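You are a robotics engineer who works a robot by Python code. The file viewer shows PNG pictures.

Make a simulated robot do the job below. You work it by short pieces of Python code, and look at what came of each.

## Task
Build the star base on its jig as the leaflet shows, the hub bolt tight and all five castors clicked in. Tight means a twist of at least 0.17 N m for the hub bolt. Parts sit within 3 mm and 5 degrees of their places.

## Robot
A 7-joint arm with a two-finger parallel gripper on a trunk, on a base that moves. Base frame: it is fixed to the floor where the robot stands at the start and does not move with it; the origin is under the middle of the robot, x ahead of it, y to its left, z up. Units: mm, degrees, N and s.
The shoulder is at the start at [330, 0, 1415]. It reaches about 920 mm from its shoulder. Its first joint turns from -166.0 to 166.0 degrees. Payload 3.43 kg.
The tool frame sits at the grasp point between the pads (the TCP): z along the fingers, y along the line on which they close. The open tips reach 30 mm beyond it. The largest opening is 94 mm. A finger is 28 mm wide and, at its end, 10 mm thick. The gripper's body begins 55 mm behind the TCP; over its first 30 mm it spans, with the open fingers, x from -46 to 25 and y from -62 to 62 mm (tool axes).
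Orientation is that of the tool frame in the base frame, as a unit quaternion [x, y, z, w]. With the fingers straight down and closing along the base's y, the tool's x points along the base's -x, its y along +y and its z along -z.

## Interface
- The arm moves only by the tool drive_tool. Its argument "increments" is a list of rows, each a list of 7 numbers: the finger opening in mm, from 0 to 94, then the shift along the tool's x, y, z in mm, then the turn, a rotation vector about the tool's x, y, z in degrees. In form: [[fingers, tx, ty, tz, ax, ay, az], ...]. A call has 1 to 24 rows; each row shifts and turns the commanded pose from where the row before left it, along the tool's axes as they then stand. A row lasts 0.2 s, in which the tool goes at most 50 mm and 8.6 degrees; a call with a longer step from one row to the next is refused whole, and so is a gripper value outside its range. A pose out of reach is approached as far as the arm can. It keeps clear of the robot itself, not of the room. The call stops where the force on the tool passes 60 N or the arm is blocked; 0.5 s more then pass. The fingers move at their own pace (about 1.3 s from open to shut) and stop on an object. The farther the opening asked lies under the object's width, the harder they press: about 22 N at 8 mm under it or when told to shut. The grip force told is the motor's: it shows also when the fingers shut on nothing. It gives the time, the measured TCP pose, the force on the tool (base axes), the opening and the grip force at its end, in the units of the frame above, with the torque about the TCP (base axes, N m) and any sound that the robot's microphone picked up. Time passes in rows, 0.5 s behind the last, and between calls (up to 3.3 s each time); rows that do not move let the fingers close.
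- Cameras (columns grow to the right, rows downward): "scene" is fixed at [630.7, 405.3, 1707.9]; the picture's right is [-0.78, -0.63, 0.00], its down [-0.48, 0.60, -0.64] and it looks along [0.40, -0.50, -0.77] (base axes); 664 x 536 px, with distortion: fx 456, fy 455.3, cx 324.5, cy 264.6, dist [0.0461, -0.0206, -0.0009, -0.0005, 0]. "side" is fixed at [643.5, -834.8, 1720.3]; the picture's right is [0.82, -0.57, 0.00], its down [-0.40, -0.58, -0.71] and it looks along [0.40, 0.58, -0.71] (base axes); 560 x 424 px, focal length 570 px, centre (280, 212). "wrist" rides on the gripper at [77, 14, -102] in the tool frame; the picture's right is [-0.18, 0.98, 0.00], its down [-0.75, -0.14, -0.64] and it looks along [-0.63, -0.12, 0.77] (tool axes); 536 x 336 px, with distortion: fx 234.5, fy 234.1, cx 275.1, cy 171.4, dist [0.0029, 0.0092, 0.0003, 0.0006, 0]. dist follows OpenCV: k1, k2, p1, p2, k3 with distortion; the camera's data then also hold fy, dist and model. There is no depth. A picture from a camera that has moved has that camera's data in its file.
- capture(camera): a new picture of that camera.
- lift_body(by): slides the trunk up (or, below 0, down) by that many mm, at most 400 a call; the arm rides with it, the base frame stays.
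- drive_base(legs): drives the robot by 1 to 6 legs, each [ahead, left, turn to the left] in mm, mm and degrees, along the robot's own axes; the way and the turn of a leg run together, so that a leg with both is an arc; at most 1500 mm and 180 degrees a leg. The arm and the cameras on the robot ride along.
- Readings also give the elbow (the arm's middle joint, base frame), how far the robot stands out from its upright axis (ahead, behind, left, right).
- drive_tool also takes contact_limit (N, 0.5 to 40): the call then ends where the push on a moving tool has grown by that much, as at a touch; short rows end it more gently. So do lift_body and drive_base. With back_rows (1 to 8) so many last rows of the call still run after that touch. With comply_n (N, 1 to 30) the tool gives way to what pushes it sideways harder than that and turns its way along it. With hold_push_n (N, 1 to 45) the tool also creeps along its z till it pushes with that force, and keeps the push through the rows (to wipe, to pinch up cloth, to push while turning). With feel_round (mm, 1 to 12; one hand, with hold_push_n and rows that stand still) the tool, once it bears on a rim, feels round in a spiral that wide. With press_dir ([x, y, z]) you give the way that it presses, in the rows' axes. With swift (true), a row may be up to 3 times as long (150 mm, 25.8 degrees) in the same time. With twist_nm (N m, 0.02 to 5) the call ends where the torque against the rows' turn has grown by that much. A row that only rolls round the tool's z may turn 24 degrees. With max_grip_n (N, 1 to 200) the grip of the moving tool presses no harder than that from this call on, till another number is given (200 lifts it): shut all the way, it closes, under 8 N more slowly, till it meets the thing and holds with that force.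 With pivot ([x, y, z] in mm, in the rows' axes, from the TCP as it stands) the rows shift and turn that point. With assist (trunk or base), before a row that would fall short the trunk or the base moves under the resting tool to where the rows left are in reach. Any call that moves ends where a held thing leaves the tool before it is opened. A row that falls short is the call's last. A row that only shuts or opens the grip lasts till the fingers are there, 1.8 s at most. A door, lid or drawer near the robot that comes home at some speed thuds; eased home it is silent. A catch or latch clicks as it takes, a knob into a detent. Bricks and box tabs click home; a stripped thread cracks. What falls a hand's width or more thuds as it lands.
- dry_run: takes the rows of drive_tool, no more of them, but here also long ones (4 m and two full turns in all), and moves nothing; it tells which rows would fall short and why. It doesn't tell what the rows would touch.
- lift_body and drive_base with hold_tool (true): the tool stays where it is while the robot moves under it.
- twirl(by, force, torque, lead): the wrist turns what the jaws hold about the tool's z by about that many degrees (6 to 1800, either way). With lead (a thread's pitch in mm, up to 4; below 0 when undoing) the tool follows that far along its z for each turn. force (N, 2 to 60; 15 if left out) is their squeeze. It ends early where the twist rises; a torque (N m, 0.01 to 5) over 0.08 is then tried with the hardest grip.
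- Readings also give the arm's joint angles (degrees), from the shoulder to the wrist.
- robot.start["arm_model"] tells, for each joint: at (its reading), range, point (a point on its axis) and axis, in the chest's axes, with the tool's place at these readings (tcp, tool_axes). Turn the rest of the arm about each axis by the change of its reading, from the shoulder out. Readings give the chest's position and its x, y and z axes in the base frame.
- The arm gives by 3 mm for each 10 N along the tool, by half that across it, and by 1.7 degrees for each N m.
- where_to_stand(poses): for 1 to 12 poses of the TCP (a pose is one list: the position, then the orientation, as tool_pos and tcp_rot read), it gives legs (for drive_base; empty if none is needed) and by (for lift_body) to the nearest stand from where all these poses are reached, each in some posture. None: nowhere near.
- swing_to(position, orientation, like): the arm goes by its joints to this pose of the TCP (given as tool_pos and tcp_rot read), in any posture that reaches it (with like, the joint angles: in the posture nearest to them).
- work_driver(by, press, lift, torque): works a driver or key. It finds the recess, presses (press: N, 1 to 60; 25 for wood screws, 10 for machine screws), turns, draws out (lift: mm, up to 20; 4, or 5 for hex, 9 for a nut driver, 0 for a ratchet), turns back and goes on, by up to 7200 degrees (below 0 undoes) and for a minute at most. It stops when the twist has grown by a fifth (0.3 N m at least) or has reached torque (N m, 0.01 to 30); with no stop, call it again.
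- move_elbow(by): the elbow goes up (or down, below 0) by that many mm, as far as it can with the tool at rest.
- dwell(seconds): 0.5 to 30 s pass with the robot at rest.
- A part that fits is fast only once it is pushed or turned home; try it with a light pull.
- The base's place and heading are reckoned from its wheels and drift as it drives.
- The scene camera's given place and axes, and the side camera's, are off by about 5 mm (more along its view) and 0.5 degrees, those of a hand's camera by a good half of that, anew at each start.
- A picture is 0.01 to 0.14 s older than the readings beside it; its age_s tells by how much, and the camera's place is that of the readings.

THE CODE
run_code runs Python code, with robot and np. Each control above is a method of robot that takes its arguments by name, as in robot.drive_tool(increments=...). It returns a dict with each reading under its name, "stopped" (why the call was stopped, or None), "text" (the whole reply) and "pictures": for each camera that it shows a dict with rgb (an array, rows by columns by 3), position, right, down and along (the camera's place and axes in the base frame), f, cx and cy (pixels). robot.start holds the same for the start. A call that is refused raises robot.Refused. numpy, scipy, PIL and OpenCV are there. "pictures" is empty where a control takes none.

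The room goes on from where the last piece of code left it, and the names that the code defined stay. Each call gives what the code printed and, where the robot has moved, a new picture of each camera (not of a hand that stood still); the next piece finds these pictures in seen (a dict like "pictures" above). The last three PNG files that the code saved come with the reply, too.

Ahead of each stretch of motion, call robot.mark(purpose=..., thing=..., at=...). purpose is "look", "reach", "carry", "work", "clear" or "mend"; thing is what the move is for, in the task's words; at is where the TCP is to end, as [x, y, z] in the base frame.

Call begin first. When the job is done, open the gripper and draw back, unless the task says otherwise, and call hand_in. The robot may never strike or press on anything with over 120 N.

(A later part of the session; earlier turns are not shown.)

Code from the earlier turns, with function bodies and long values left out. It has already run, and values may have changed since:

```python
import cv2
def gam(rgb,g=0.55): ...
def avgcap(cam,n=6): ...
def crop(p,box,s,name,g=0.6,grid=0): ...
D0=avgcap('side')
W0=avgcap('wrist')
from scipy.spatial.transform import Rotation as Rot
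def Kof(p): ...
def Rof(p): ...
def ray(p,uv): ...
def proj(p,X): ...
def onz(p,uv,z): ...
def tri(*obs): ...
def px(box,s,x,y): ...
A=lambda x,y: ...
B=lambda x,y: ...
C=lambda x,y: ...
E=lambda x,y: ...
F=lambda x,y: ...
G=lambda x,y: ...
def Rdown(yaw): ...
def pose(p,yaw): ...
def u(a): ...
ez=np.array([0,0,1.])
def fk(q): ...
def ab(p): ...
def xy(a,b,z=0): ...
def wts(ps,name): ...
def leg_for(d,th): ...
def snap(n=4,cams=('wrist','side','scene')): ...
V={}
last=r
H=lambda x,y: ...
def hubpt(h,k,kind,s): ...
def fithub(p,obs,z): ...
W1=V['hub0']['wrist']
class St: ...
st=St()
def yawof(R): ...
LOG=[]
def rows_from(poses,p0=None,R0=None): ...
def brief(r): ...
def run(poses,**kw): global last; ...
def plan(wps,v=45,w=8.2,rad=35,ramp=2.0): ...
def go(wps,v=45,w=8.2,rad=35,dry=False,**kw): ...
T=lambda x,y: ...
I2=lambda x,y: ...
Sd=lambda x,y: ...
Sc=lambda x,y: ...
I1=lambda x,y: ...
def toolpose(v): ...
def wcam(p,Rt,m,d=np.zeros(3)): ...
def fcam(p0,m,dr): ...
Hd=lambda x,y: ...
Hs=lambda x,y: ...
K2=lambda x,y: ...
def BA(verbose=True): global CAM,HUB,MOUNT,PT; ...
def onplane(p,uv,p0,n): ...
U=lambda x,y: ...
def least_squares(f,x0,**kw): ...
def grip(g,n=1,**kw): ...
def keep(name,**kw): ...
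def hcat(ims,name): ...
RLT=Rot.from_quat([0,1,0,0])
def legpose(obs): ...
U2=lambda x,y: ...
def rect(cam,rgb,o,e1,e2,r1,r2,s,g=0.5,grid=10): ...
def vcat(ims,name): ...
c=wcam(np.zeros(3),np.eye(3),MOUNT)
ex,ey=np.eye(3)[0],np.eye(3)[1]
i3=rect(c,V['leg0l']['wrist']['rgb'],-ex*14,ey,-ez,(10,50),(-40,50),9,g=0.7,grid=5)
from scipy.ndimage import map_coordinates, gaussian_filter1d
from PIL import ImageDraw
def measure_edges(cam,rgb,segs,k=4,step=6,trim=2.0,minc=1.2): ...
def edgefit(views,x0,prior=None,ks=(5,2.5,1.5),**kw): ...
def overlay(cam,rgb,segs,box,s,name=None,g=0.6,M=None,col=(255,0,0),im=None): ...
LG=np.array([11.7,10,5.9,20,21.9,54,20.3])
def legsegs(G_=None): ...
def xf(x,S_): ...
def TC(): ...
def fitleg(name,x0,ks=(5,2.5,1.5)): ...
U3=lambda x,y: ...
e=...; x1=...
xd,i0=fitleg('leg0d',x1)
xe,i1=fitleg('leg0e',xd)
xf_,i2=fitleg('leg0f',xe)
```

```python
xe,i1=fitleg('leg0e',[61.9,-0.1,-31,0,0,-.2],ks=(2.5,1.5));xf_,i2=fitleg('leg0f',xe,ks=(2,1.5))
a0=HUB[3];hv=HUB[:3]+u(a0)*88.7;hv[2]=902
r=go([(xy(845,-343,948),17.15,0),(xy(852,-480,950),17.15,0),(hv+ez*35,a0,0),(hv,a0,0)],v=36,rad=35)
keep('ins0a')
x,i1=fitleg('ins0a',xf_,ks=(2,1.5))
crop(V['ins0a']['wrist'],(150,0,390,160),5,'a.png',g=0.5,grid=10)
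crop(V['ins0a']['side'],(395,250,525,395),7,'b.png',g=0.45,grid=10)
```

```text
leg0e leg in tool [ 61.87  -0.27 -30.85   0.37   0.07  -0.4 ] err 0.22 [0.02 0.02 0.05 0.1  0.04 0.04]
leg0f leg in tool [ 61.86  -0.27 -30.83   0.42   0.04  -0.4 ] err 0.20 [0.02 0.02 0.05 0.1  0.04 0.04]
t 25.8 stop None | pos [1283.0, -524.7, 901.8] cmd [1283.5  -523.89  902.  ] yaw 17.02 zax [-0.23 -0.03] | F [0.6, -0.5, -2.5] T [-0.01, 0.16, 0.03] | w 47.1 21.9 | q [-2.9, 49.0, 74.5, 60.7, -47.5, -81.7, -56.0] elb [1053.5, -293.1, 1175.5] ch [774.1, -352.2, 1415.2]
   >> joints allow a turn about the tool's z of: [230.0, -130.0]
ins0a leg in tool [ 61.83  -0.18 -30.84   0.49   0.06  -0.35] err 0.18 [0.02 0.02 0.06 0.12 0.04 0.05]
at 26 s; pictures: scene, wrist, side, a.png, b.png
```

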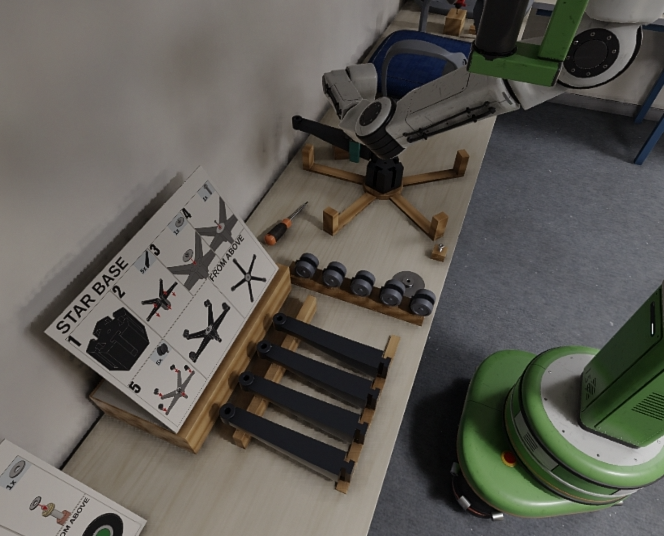

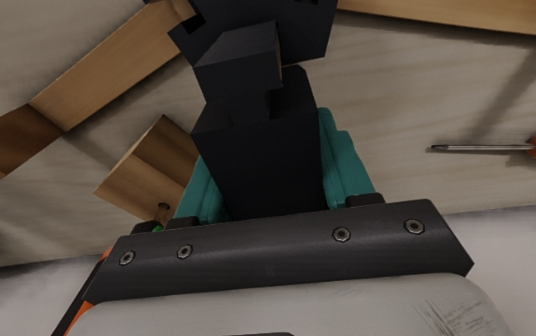

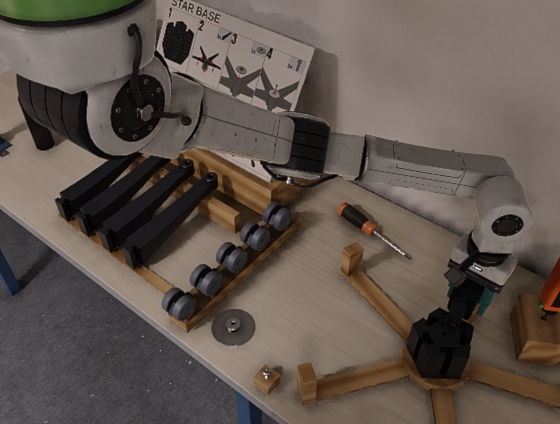

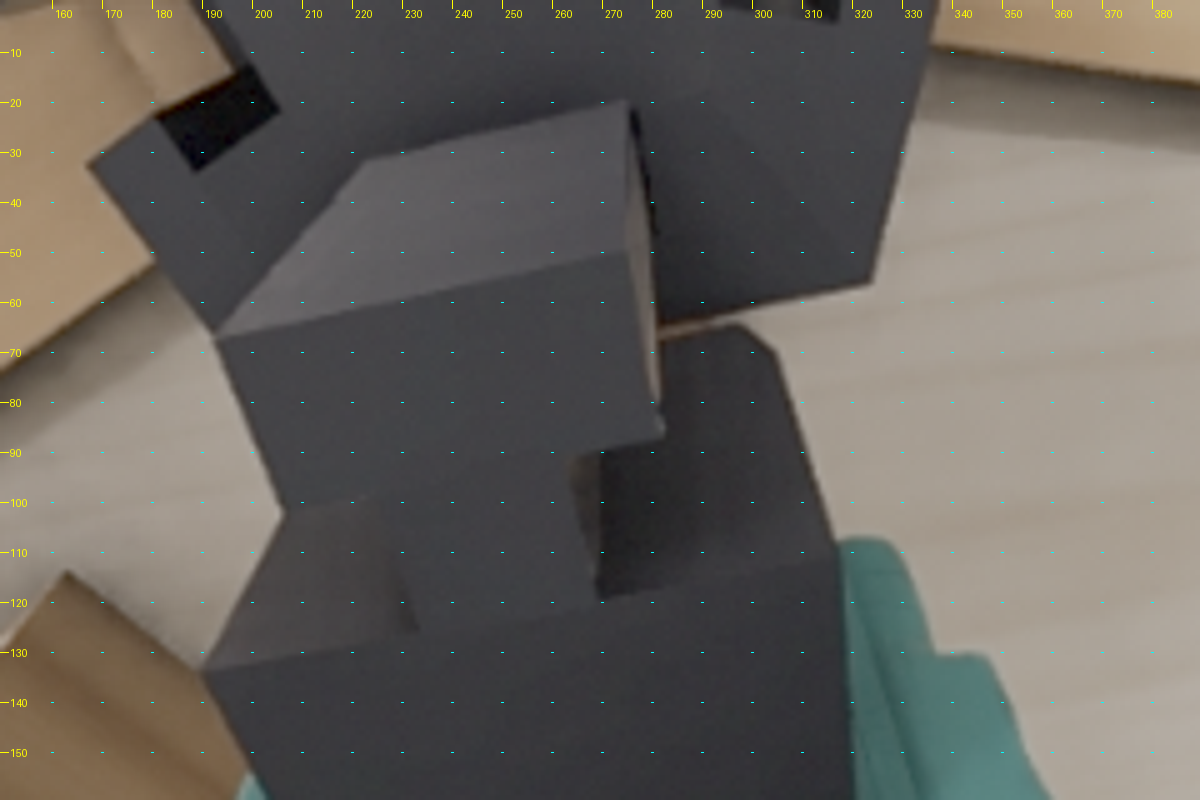

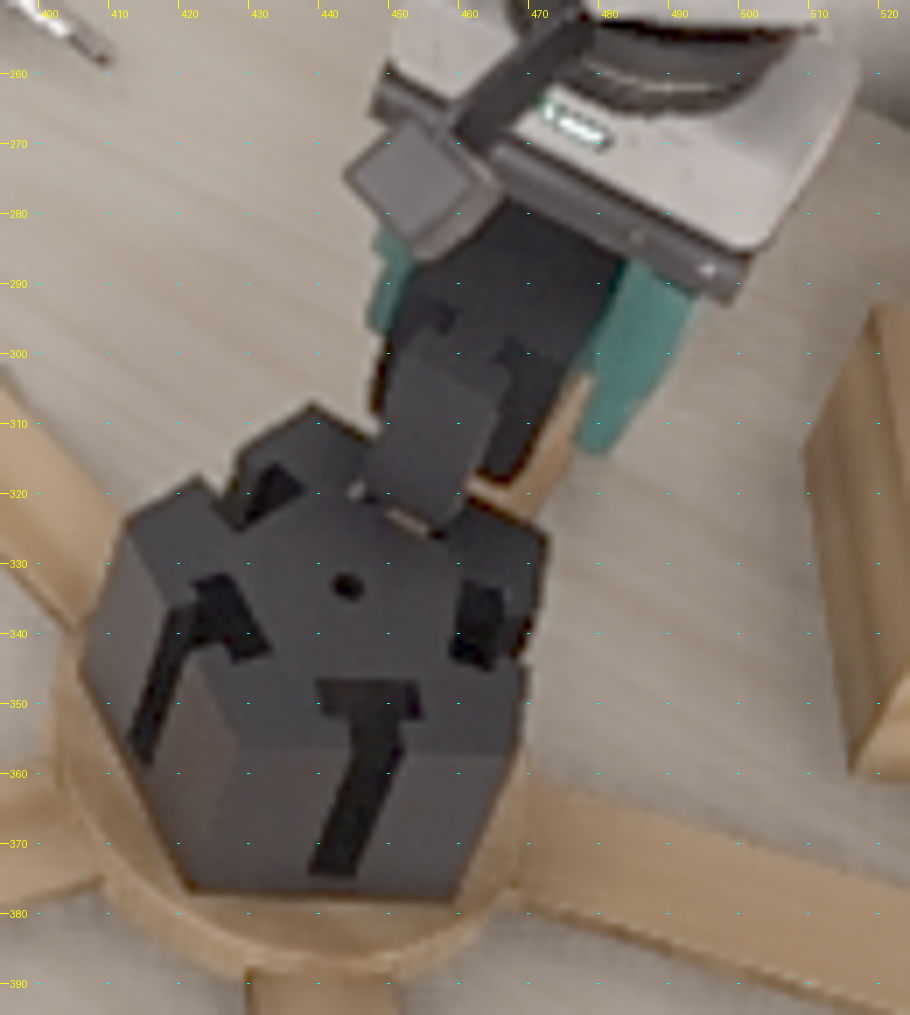

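```python
def hseg(h,k,kind,s,t0=0,t1=1):
    a,b={'face':(('m',s),('c',s)),'neck':(('n',s),('m',s)),'back':(('n',s),('o',s)),'side':(('i',s),('o',s)),'inner':(('i',-s),('i',s))}[kind]
    A_,B_=hubpt(h,k,*a),hubpt(h,k,*b);return (A_+t0*(B_-A_),A_+t1*(B_-A_))
def hub_all(h): return [hseg(h,k,kd,s) for k in range(5) for kd in('face','neck','back','side') for s in(-1,1)]+[hseg(h,k,'inner',1) for k in range(5)]
def hub_ins(h,k=0): return [hseg(h,k,'face',1,.72,1),hseg(h,k,'side',1),hseg(h,k+1,'face',-1),hseg(h,k+1,'side',-1),hseg(h,k-1,'face',1,0,.55),hseg(h,k-1,'neck',1),hseg(h,k-1,'back',1),hseg(h,k-1,'side',1),hseg(h,k-1,'inner',1,.5,1)]
def camof(name,wc=.6):
    p,R=V[name]['cmd'];p2,R2=toolpose(V[name])
    Rm=R*Rot.from_rotvec((R.inv()*Rot.from_matrix(R2)).as_rotvec()*(1-wc))
    return wcam(p*wc+p2*(1-wc),Rm.as_matrix(),MOUNT)
x,e,sd,Ms=edgefit([(CAM['hub0'],W1['rgb'],hub_all)],HUB,prior=np.array([3,3,.01,2,2,2,2,2,2]),ks=(1.5,1.2),step=3,trim=1.3);print('hub0',x,e,sd)
HG=x.copy()
x,e,sd,Ms=edgefit([(CAM['side'],D0['rgb'],hub_all)],HUB,prior=np.array([3,3,.01,2,2,2,2,2,2]),ks=(1.5,1.2),step=3,trim=1.3);print('side',x,e,sd)
cc=wcam(st.p,st.R.as_matrix(),MOUNT);rgb=V['ins0a']['wrist']['rgb']
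x,e,sd,Ms=edgefit([(cc,rgb,hub_ins)],HG,prior=np.array([3,3,3,.5,.1,.1,.1,.1,.1]),ks=(4,2,1.2),step=4,trim=2);print('ins',x,e,sd)
hI=x.copy()
overlay(cc,rgb,hub_all(x),(150,0,350,100),6,'a.png',g=.5,M=Ms[0])
# leg geometry with free dimensions
for nm,x0 in (('leg0f',xf_),('leg0g',[59.5,-.4,-.75,0,0,0])):
    y,e,sd,Ms=edgefit([(TC(),V[nm]['wrist']['rgb'],lambda x:xf(x,legsegs(x[6:])))],np.r_[x0,LG],prior=np.array([5,5,.1,.3,3,3,1,1,1,1,1,.3,1]),ks=(2,1.5));print(nm,y,e)
def slotcoord(h,k,Pw):
    d=Pw-h[:3];a=h[3]+72*k;return np.array([d@u(a),d@u(a+90),d[2]])
for q in [(0,-11.7,-54),(0,11.7,-54),(10,0,-54),(20,0,-54),(0,0,0),(250,0,0)]:
    print(q,slotcoord(hI,0,st.R.apply(xf(V['ins0a']['leg'],np.array([q],float))[0])+st.p))
```

```text
hub0 [1199.28 -550.26  869.21   17.13   45.9    26.11   37.09   12.28    6.38] 0.08543176517137546 [0.05 0.05 0.01 0.09 0.05 0.08 0.11 0.11 0.11]
side [1198.6  -550.19  869.21   17.17   45.71   26.11   36.74   12.12    6.27] 0.08468048185863924 [0.09 0.08 0.01 0.14 0.08 0.13 2.   0.15 0.15]
ins [1201.12 -549.13  870.26   16.94   45.91   26.13   37.1    11.51    6.37] 0.06622858116066127 [0.19 0.06 0.35 0.19 0.08 0.07 0.08 0.06 0.1 ]
leg0f [ 61.84  -0.29 -30.81   0.08   0.1   -0.43  11.84  10.27   5.95  19.88  21.62  53.65  20.82] 0.08251039470434475
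leg0g [59.54 -0.39 -0.76 -0.13  0.05  0.05 11.85 10.32  6.01 19.98 21.72 54.09 21.17] 0.08917496881246145
(0, -11.7, -54) [ 24.4  -12.42   8.68]
(0, 11.7, -54) [24.17 10.98  8.48]
(10, 0, -54) [34.28 -0.63  8.57]
(20, 0, -54) [44.28 -0.53  8.56]
(0, 0, 0) [24.34 -0.26 62.58]
(250, 0, 0) [274.32   2.17  62.33]
at 26 s; pictures: a.png
```

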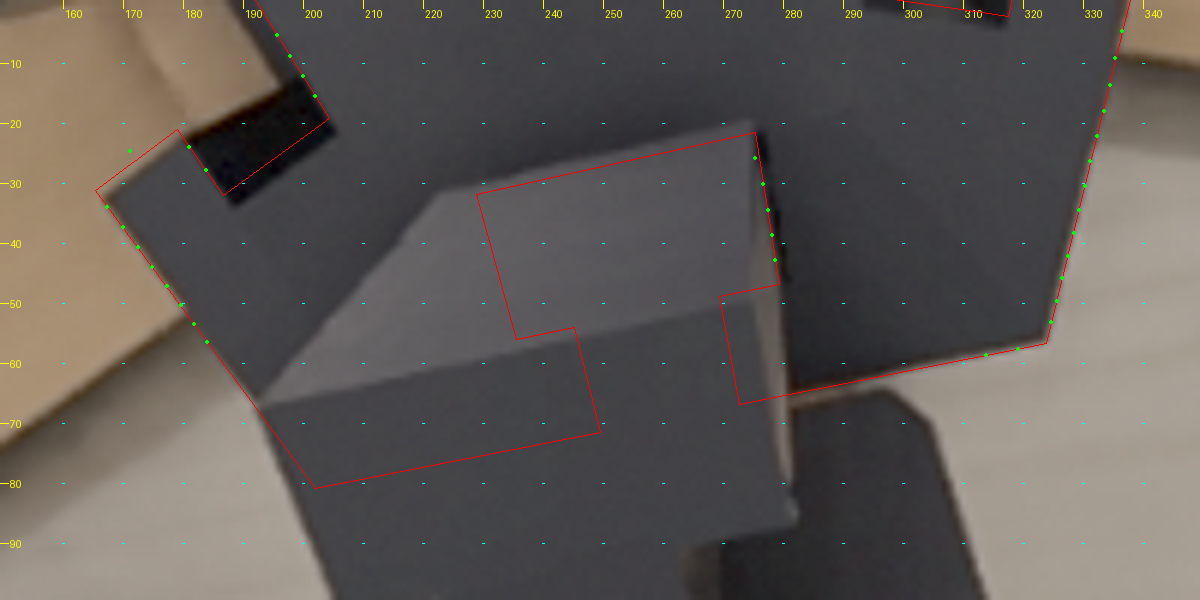

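```python
LG=np.array([11.85,10.3,5.98,19.93,21.67,53.8,21.0])
U4=lambda x,y:px((150,0),5,x,y)
o_=[((-1,'m',1),(85,164)),((-1,'n',1),(155,117)),((-1,'o',1),(194,173)),((-1,'i',1),(281,110)),((0,'c',1),(873,284)),((1,'o',-1),(838,24)),((0,'i',1),(638,109)),((0,'o',1),(657,235))]
s=least_squares(lambda v:np.concatenate([proj(cc,hubpt(np.r_[v,HG[4:]],*k))[0]-U4(*q) for k,q in o_]),HG[:4]);print(s.x,s.fun)
x,e,sd,Ms=edgefit([(cc,rgb,hub_ins)],np.r_[s.x,HG[4:]],prior=np.array([3,3,3,.5,.1,.1,.1,.1,.1]),ks=(1.2,1.0),step=4,trim=2);print('ins',x,e,sd)
hI=x.copy()
overlay(cc,rgb,hub_all(x),(150,0,350,100),6,'a.png',g=.5,M=Ms[0])
xl,i1=fitleg('leg0f',xf_,ks=(1.5,1.2));xl2,i2=fitleg('ins0a',xl,ks=(1.2,1.0));hcat([i1,i2],'b.png')
for q in [(0,-11.85,-54),(0,11.85,-54),(10.3,0,-54),(19.93,0,-54),(0,0,0),(250,0,0)]:
    print(q,slotcoord(hI,0,st.R.apply(xf(xl2,np.array([q],float))[0])+st.p))
```

```text
[1201.42 -549.24  869.61   17.4 ] [-0.02  0.12 -0.54 -0.78  0.3   0.45  0.35  0.26 -0.13 -0.08 -0.12 -0.07 -0.03  0.11  0.2   0.01]
ins [1201.4  -549.18  869.9    17.29   45.92   26.09   37.07   12.31    6.41] 0.03000955065038665 [0.06 0.05 0.25 0.07 0.08 0.06 0.08 0.05 0.07]
leg0f leg in tool [ 61.78  -0.34 -30.57   0.08   0.12  -0.41] err 0.09 [0.02 0.02 0.05 0.1  0.03 0.04]
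ins0a leg in tool [ 61.75  -0.29 -30.58   0.16   0.13  -0.38] err 0.10 [0.02 0.03 0.06 0.12 0.04 0.04]
(0, -11.85, -54) [ 24.08 -12.4    8.71]
(0, 11.85, -54) [23.98 11.3   8.65]
(10.3, 0, -54) [34.33 -0.51  8.66]
(19.93, 0, -54) [43.96 -0.47  8.63]
(0, 0, 0) [24.16 -0.39 62.68]
(250, 0, 0) [274.16   0.63  62.1 ]
at 26 s; pictures: a.png, b.png
```

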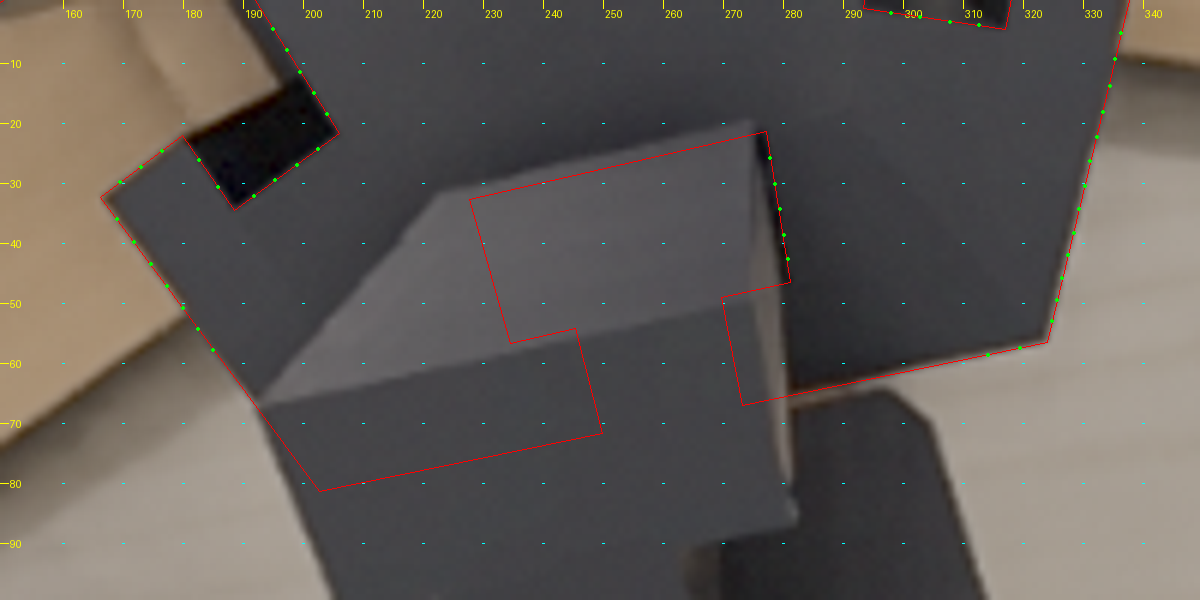

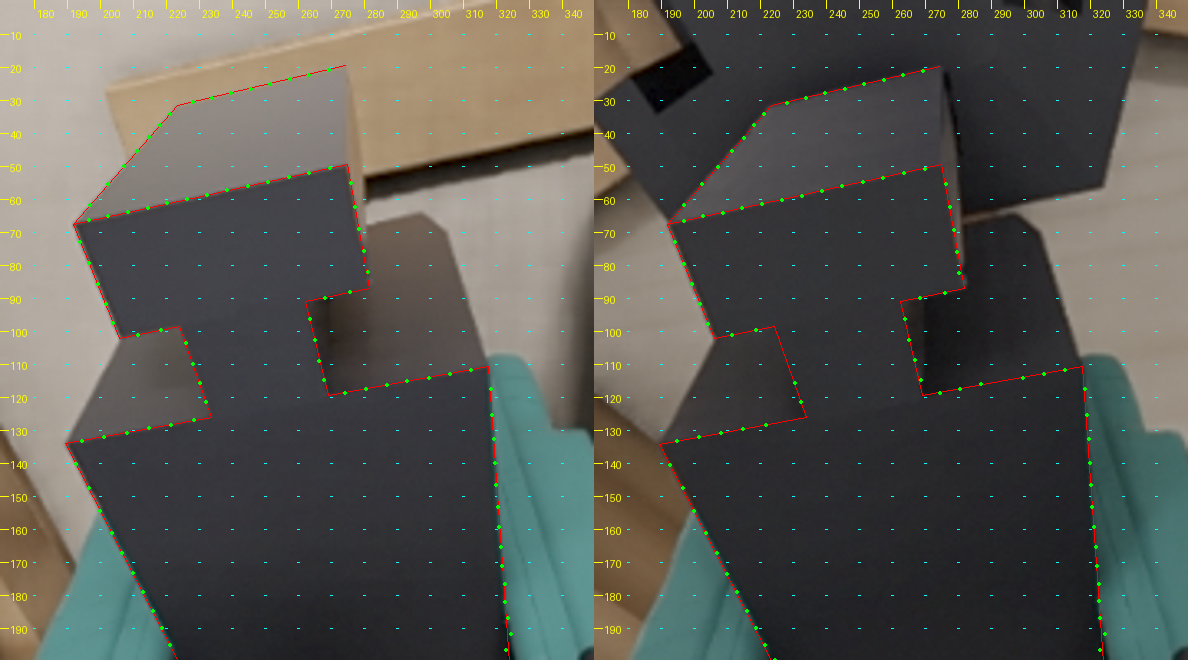

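```python
HG[4:]=hI[4:]
def coarse(cam,rgb,segfun,x0,R=4,stp=.4):
    gy,gx=np.gradient(cv2.GaussianBlur(np.sqrt(rgb.astype(np.float32)),(0,0),1.0),axis=(0,1))
    sg=np.array(segfun(x0));Ps=[];Ns=[]
    for P0,P1 in sg:
        a,b=proj(cam,[P0,P1]);t=(b-a)/np.linalg.norm(b-a)
        for s in np.linspace(.15,.85,5): Ps.append(P0+s*(P1-P0));Ns.append([-t[1],t[0]])
    Ps=np.array(Ps);Ns=np.array(Ns);best=(-1,0,0)
    for dx in np.arange(-R,R+.01,stp):
        for dy in np.arange(-R,R+.01,stp):
            uv=proj(cam,Ps+[dx,dy,0])
            g=np.array([map_coordinates(gx[...,c],[uv[:,1],uv[:,0]],order=1)*Ns[:,0]+map_coordinates(gy[...,c],[uv[:,1],uv[:,0]],order=1)*Ns[:,1] for c in range(3)])
            sc=np.sqrt(np.linalg.norm(g,axis=0)).sum()
            if sc>best[0]: best=(sc,dx,dy)
    x=np.array(x0,float);x[:2]+=best[1:];return x
def align(name,k,xl,h0,segf=None,R=4):
    p,Rr=V[name]['cmd'];cc=wcam(p,Rr.as_matrix(),MOUNT);rgb=V[name]['wrist']['rgb']
    sf=(lambda h:hub_ins(h,k)) if segf is None else segf
    x=coarse(cc,rgb,sf,h0,R)
    h,e,sd,Ms=edgefit([(cc,rgb,sf)],x,prior=np.array([3,3,.4,.2,.01,.01,.01,.01,.01]),ks=(1.5,1.0),step=4,trim=2,minc=.8);print('hub',h[:4],'err %.2f'%e,sd[:4],len(Ms[0]))
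    xl2,_=fitleg(name,xl,ks=(1.3,1.0))
    im=overlay(cc,rgb,hub_all(h),(140,0,380,140),5,None,g=.5,M=Ms[0]);overlay(TC(),rgb,xf(xl2,legsegs()),(140,0,380,140),5,'a.png',im=im,col=(0,120,255))
    Lw=lambda q:Rr.apply(xf(xl2,np.array([q],float))[0])+p
    b=slotcoord(h,k,Lw((0,0,-53.8)));far=slotcoord(h,k,Lw((250,0,-53.8)));dyaw=-np.degrees(np.arctan2(far[1]-b[1],250))
    print('T bottom in slot',b-[26.45,0,0],'dyaw %.2f'%dyaw,'pitch(far end down) %.2f'%np.degrees((b[2]-far[2])/250))
    a=h[3]+72*k;Rn=Rot.from_euler('z',dyaw,degrees=True)*Rr
    pn=h[:3]+u(a)*26.45-Rn.apply(xf(xl2,np.array([(0,0,-53.8)]))[0])
    V[name]['hub']=h
    return pn,st.yaw+dyaw,h,xl2
pn,yn,hI,xl2=align('ins0a',0,xl,hI);print(pn,yn)
r=go([(pn+ez*2.5,yn,0)],v=5)
keep('ins0b',cams=('wrist',))
pn,yn,hI,xl2=align('ins0b',0,xl,hI);print(pn,yn)
```

```text
hub [1201.39 -549.18  869.91   17.3 ] err 0.01 [0.03 0.03 0.09 0.06] 45
ins0a leg in tool [ 61.75  -0.29 -30.57   0.18   0.13  -0.38] err 0.10 [0.02 0.03 0.06 0.12 0.04 0.04]
T bottom in slot [-2.41 -0.56  8.86] dyaw -0.22 pitch(far end down) 0.13
[1285.71 -522.87  893.14] 16.92045178651623
t 26.8 stop None | pos [1285.4, -524.0, 896.3] cmd [1285.71 -522.87  895.64] yaw 17.02 zax [-0.1  -0.13] | F [0.0, 0.4, -3.1] T [0.0, 0.15, 0.0] | w 47.1 21.7 | q [-2.4, 48.9, 74.2, 59.1, -47.5, -80.8, -55.2] elb [1057.2, -294.3, 1179.6] ch [774.1, -352.1, 1415.2]
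   >> joints allow a turn about the tool's z of: [230.0, -130.0]
hub [1200.61 -549.38  868.66   16.99] err 0.04 [0.04 0.04 0.09 0.07] 41
ins0b leg in tool [ 61.76  -0.29 -30.58   0.14   0.15  -0.37] err 0.10 [0.02 0.03 0.06 0.12 0.04 0.05]
T bottom in slot [0.79 0.14 3.76] dyaw -0.30 pitch(far end down) 0.15
[1285.09 -523.54  891.88] 16.62134995588066
at 27 s; pictures: scene, wrist, side, a.png
```

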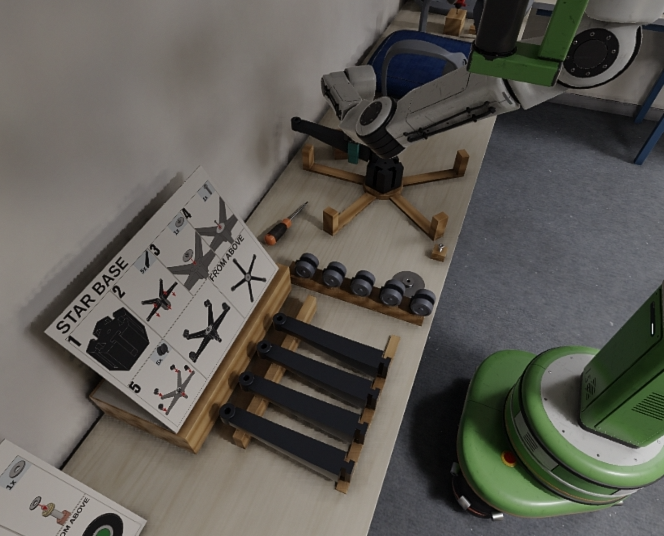

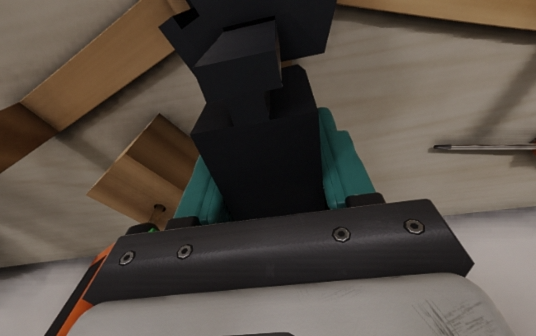

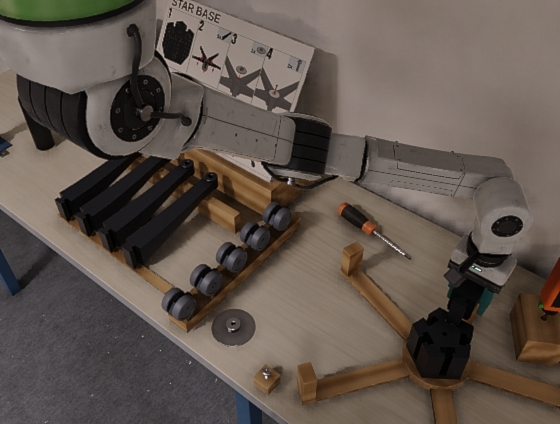

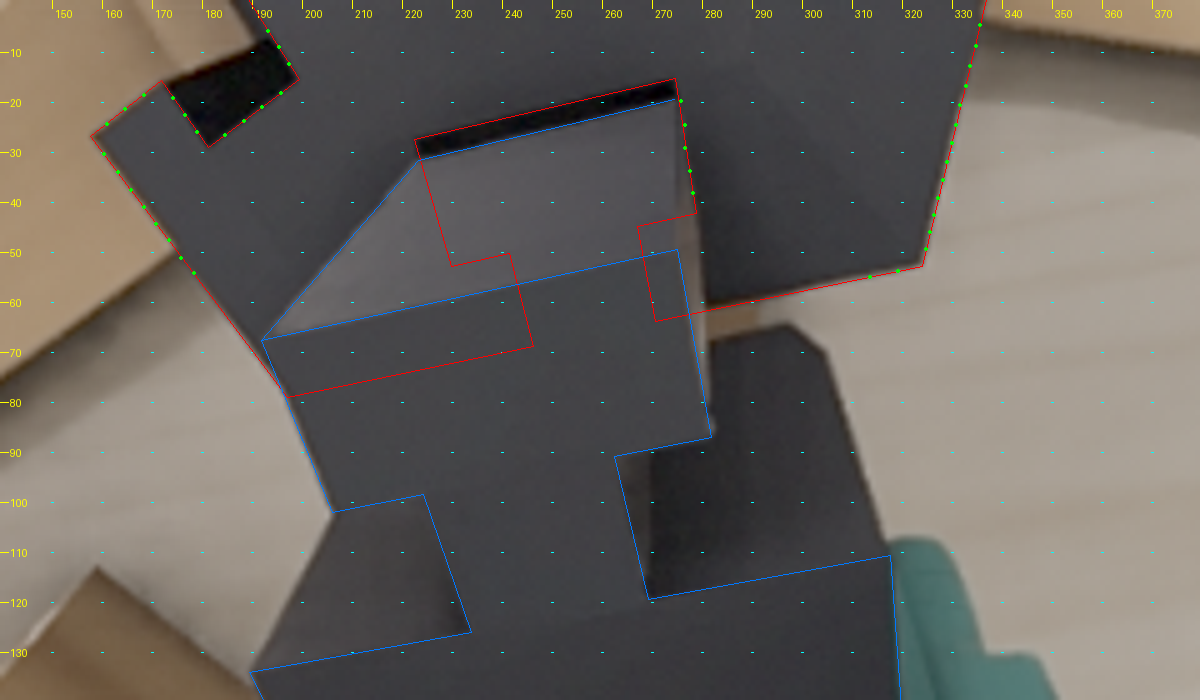

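```python
r=go([(pn+ez*1.0,yn,0)],v=3)
keep('ins0c',cams=('wrist',))
pn,yn,hI,xl2=align('ins0c',0,xl,hI,R=2);print(pn,yn)
```

```text
t 27.6 stop None | pos [1285.6, -524.7, 892.0] cmd [1285.09 -523.54  892.88] yaw 16.44 zax [-0.13  0.1 ] | F [0.5, -0.1, -1.8] T [-0.04, 0.12, -0.01] | w 47.1 21.8 | q [-1.9, 48.9, 74.2, 58.5, -47.2, -80.4, -54.8] elb [1059.9, -298.3, 1176.9] ch [774.1, -352.1, 1415.2]
   >> joints allow a turn about the tool's z of: [230.0, -130.0]
hub [1200.45 -549.07  869.53   17.35] err 0.03 [0.04 0.04 0.08 0.07] 42
ins0c leg in tool [ 61.76  -0.3  -30.57   0.2    0.09  -0.4 ] err 0.10 [0.02 0.03 0.06 0.13 0.04 0.05]
T bottom in slot [ 0.11 -0.57  0.12] dyaw 0.33 pitch(far end down) 0.09
[1284.71 -522.69  892.76] 16.949360980031862
at 28 s; pictures: scene, wrist, side, a.png
```

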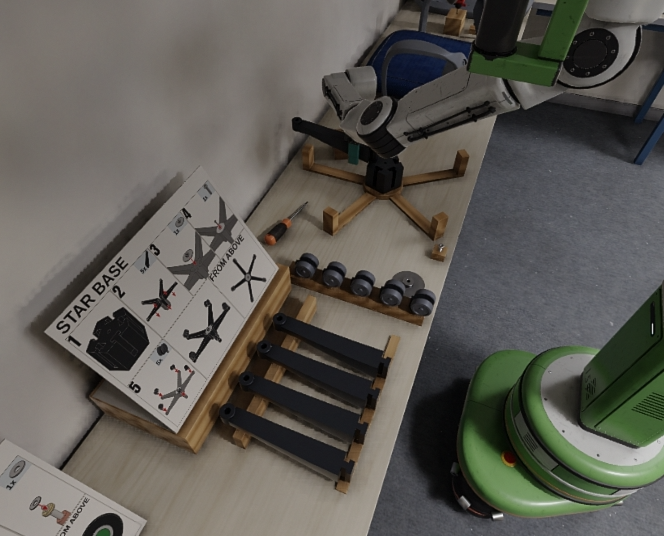

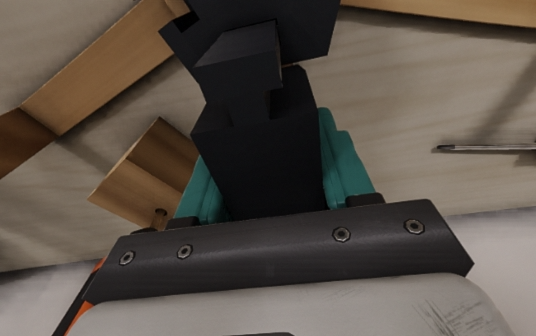

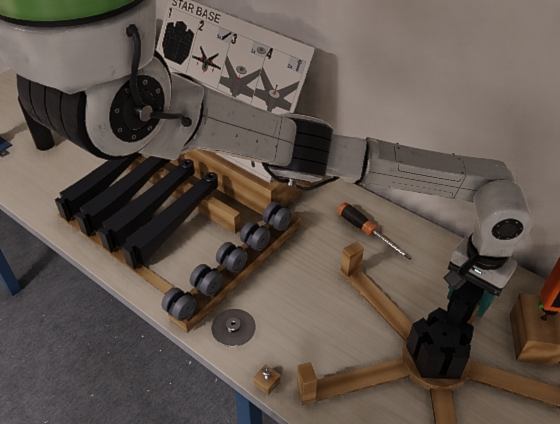

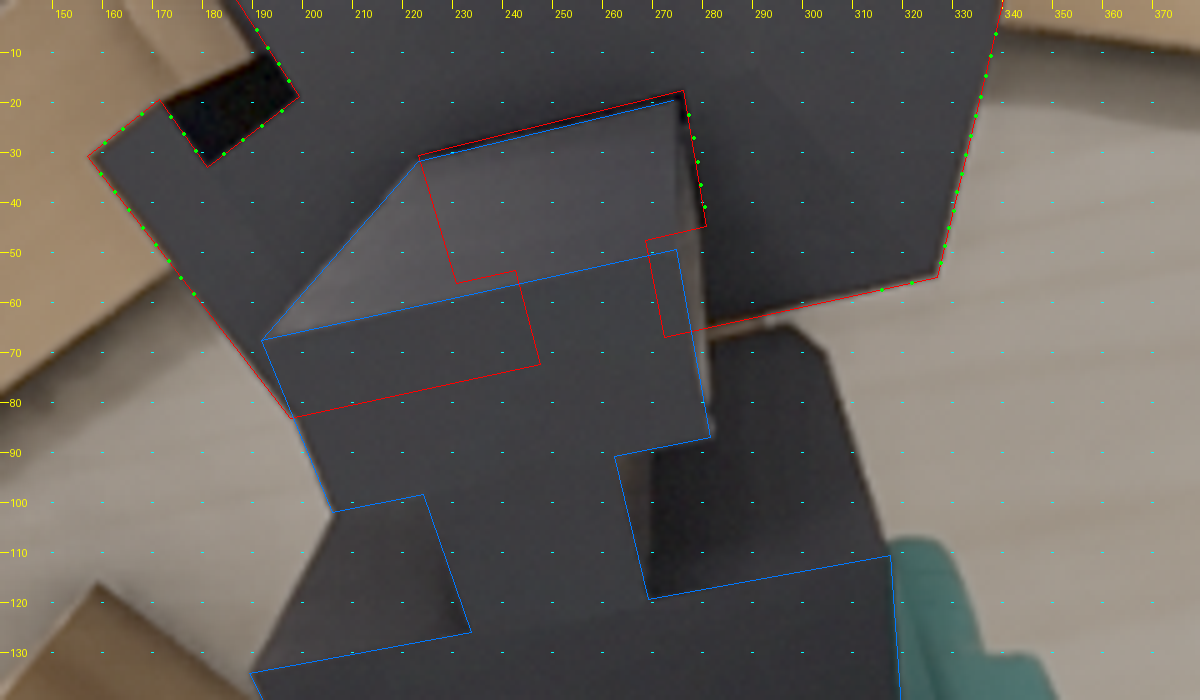

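```python
p1=st.p+u(107.2)*0.5
r=run([(p1,st.R,0),(p1-ez*.3,st.R,0),(p1-ez*.8,st.R,0),(p1-ez*1.5,st.R,0),(p1-ez*2.3,st.R,0),(p1-ez*3.3,st.R,0),(p1-ez*5,st.R,0)],contact_limit=2)
keep('ins0d',cams=('wrist',))
pn,yn,hI,xl2=align('ins0d',0,xl,hI,R=2);print(pn,yn)
```

```text
t 28.8 stop stopped in row 3: the force on the tool changed by as much as was asked; the commanded pose now lies on the row's line, as far along as the tool got | pos [1285.9, -524.4, 891.9] cmd [1285.9 -524.4  891.9] yaw 16.55 zax [-0.13  0.1 ] | F [-1.7, -1.0, -3.2] T [-0.1, 0.22, 0.07] | w 47.1 22.0 | q [-1.8, 48.8, 74.1, 58.3, -47.3, -80.4, -54.7] elb [1059.9, -298.3, 1176.9] ch [774.0, -352.2, 1415.2]
   >> joints allow a turn about the tool's z of: [230.0, -130.0]
   >> stopped in row 3: the force on the tool changed by as much as was asked; the commanded pose now lies on the row's line, as far along as the tool got
hub [1200.91 -550.02  868.67   17.27] err 0.02 [0.04 0.04 0.08 0.07] 43
ins0d leg in tool [ 61.76  -0.3  -30.61   0.14   0.15  -0.38] err 0.09 [0.02 0.03 0.06 0.12 0.04 0.05]
T bottom in slot [ 0.41 -0.49  0.04] dyaw 0.27 pitch(far end down) 0.15
[1285.28 -523.77  891.86] 16.892162776080756
at 29 s; pictures: scene, wrist, side, a.png
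```

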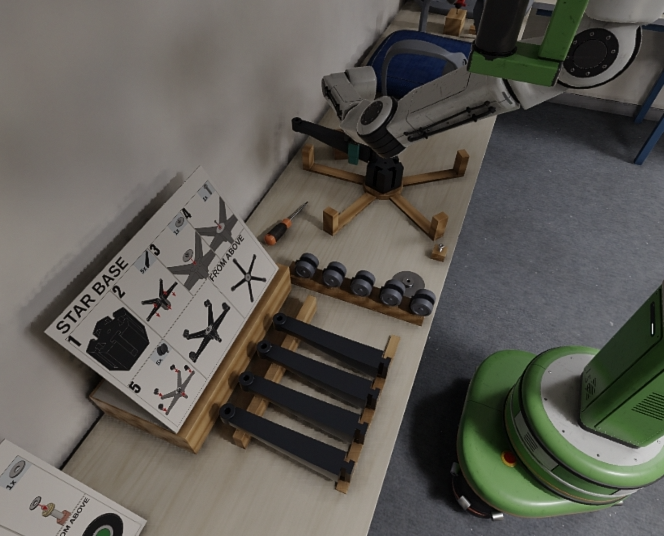

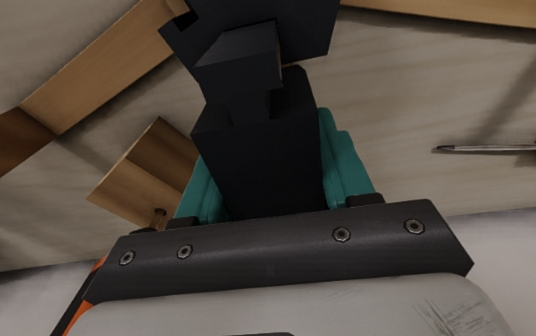

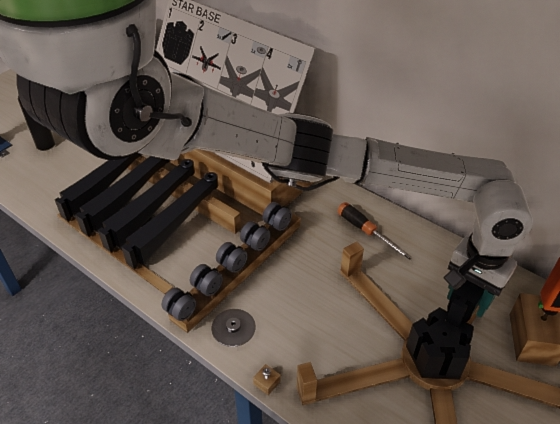

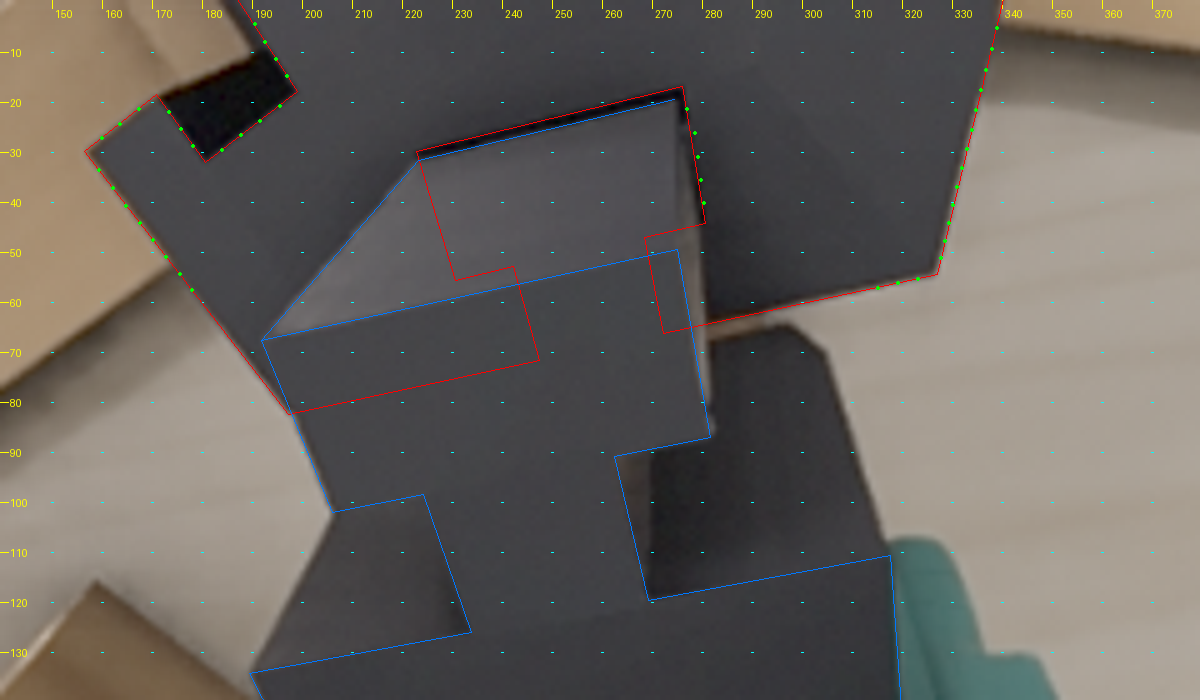

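```python
import re
def run(poses,**kw):
    global last
    r=None
    for i in range(0,len(poses),24):
        ch=poses[i:i+24];p0=st.p.copy()
        r=robot.drive_tool(increments=rows_from(ch),**kw);last=r
        st.p,st.R,st.g=ch[-1][0].copy(),ch[-1][1],ch[-1][2]
        tp=np.array(r['tool_pos'],float)
        m=re.search(r'row (\d+)',r['stopped'] or '')
        if m and "row's line" in r['stopped']:
            n=int(m.group(1))-1;a=p0 if n==0 else ch[n-1][0];b=ch[n][0];d=(b-a)/max(1e-9,np.linalg.norm(b-a))
            st.p=a+d*((tp-a)@d);st.R=ch[n][1]
        elif r['stopped'] or any(k in kw for k in('hold_push_n','comply_n')): st.p=tp
        LOG.append((st.p.copy(),st.R,{k:v for k,v in r.items() if k!='pictures'}))
        brief(r)
        if r['stopped']: break
    return r
st.p=np.array([p1[0],p1[1],892.0])
p2=st.p-u(17.2)*.35+u(107.2)*.35
r=run([(p2-ez*z,st.R,0) for z in (.5,1.5,3,5,7,9.5,12,15)],contact_limit=5)
keep('ins0e',cams=('wrist',))
h_=hI.copy();h_[2]=869.3
pn,yn,hI,xl2=align('ins0e',0,xl,h_,R=2);print(pn,yn)
```

```text
t 31.2 stop None | pos [1283.1, -523.5, 877.9] cmd [1284.51 -522.83  877.  ] yaw 16.44 zax [-0.13  0.1 ] | F [-0.2, 1.2, -2.7] T [-0.04, 0.14, -0.01] | w 47.1 22.1 | q [-1.0, 48.0, 73.8, 56.0, -46.7, -78.5, -53.7] elb [1055.7, -303.3, 1176.2] ch [774.1, -352.1, 1415.2]
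   >> joints allow a turn about the tool's z of: [230.0, -130.0]
hub [1200.2  -549.06  868.59   17.26] err 0.02 [0.03 0.03 0.06 0.04] 51
ins0e leg in tool [ 61.79  -0.32 -30.74  -0.24   0.26  -0.41] err 0.06 [0.03 0.03 0.09 0.17 0.09 0.06]
T bottom in slot [ -0.19   0.62 -14.65] dyaw 0.23 pitch(far end down) 0.26
[1284.8  -523.13  891.65] 16.85007738969282
at 31 s; pictures: scene, wrist, side, a.png
```

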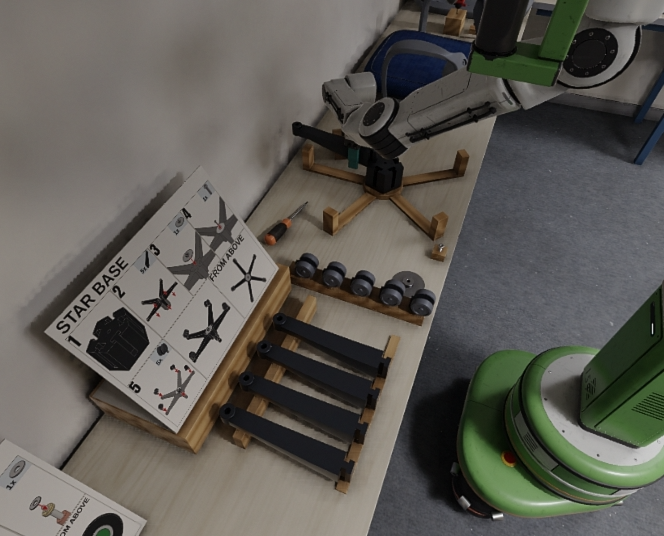

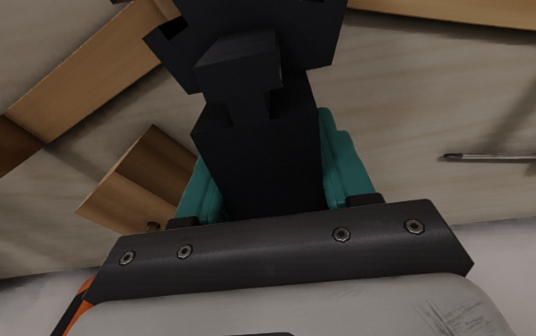

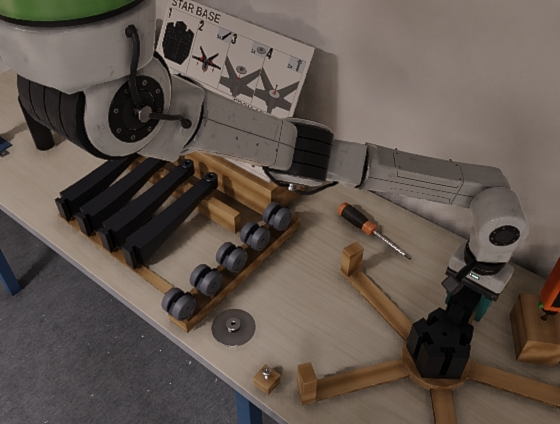

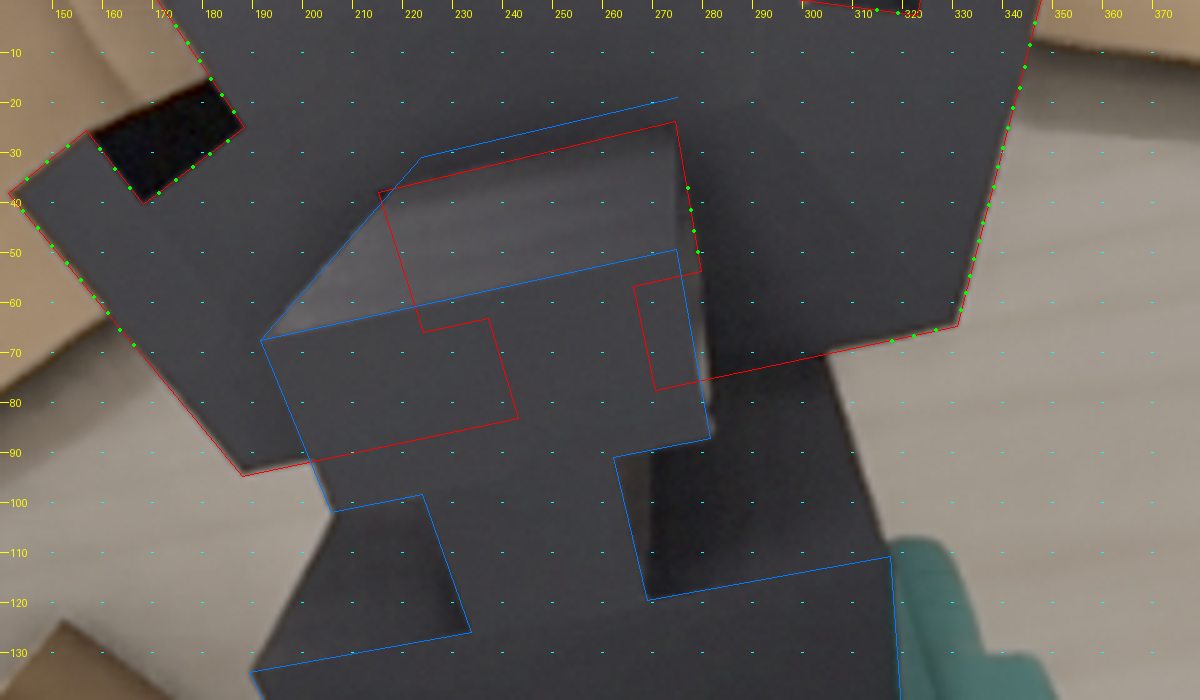

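```python
st.yaw=yawof(st.R)
r=go([(np.array([1284.7,-523.0,834.5]),st.yaw,0)],v=5,contact_limit=7)
keep('ins0f')
crop(V['ins0f']['wrist'],(90,0,440,220),3.4,'a.png',g=0.45,grid=10)
crop(V['ins0f']['side'],(395,220,545,395),6,'b.png',g=0.45,grid=10)
```

```text
t 34.1 stop stopped in row 11: the force on the tool changed by as much as was asked; the commanded pose now lies on the row's line, as far along as the tool got | pos [1284.7, -524.3, 838.8] cmd [1284.68 -522.98  838.79] yaw 16.55 zax [-0.02  0.11] | F [-0.6, -0.1, -0.5] T [-0.13, 0.25, 0.05] | w 47.1 21.8 | q [2.7, 46.3, 71.6, 47.6, -45.9, -72.7, -50.4] elb [1052.0, -320.6, 1170.2] ch [774.1, -352.2, 1415.1]
   >> joints allow a turn about the tool's z of: [230.0, -130.0]
   >> stopped in row 11: the force on the tool changed by as much as was asked; the commanded pose now lies on the row's line, as far along as the tool got
at 34 s; pictures: scene, wrist, side, a.png, b.png
```

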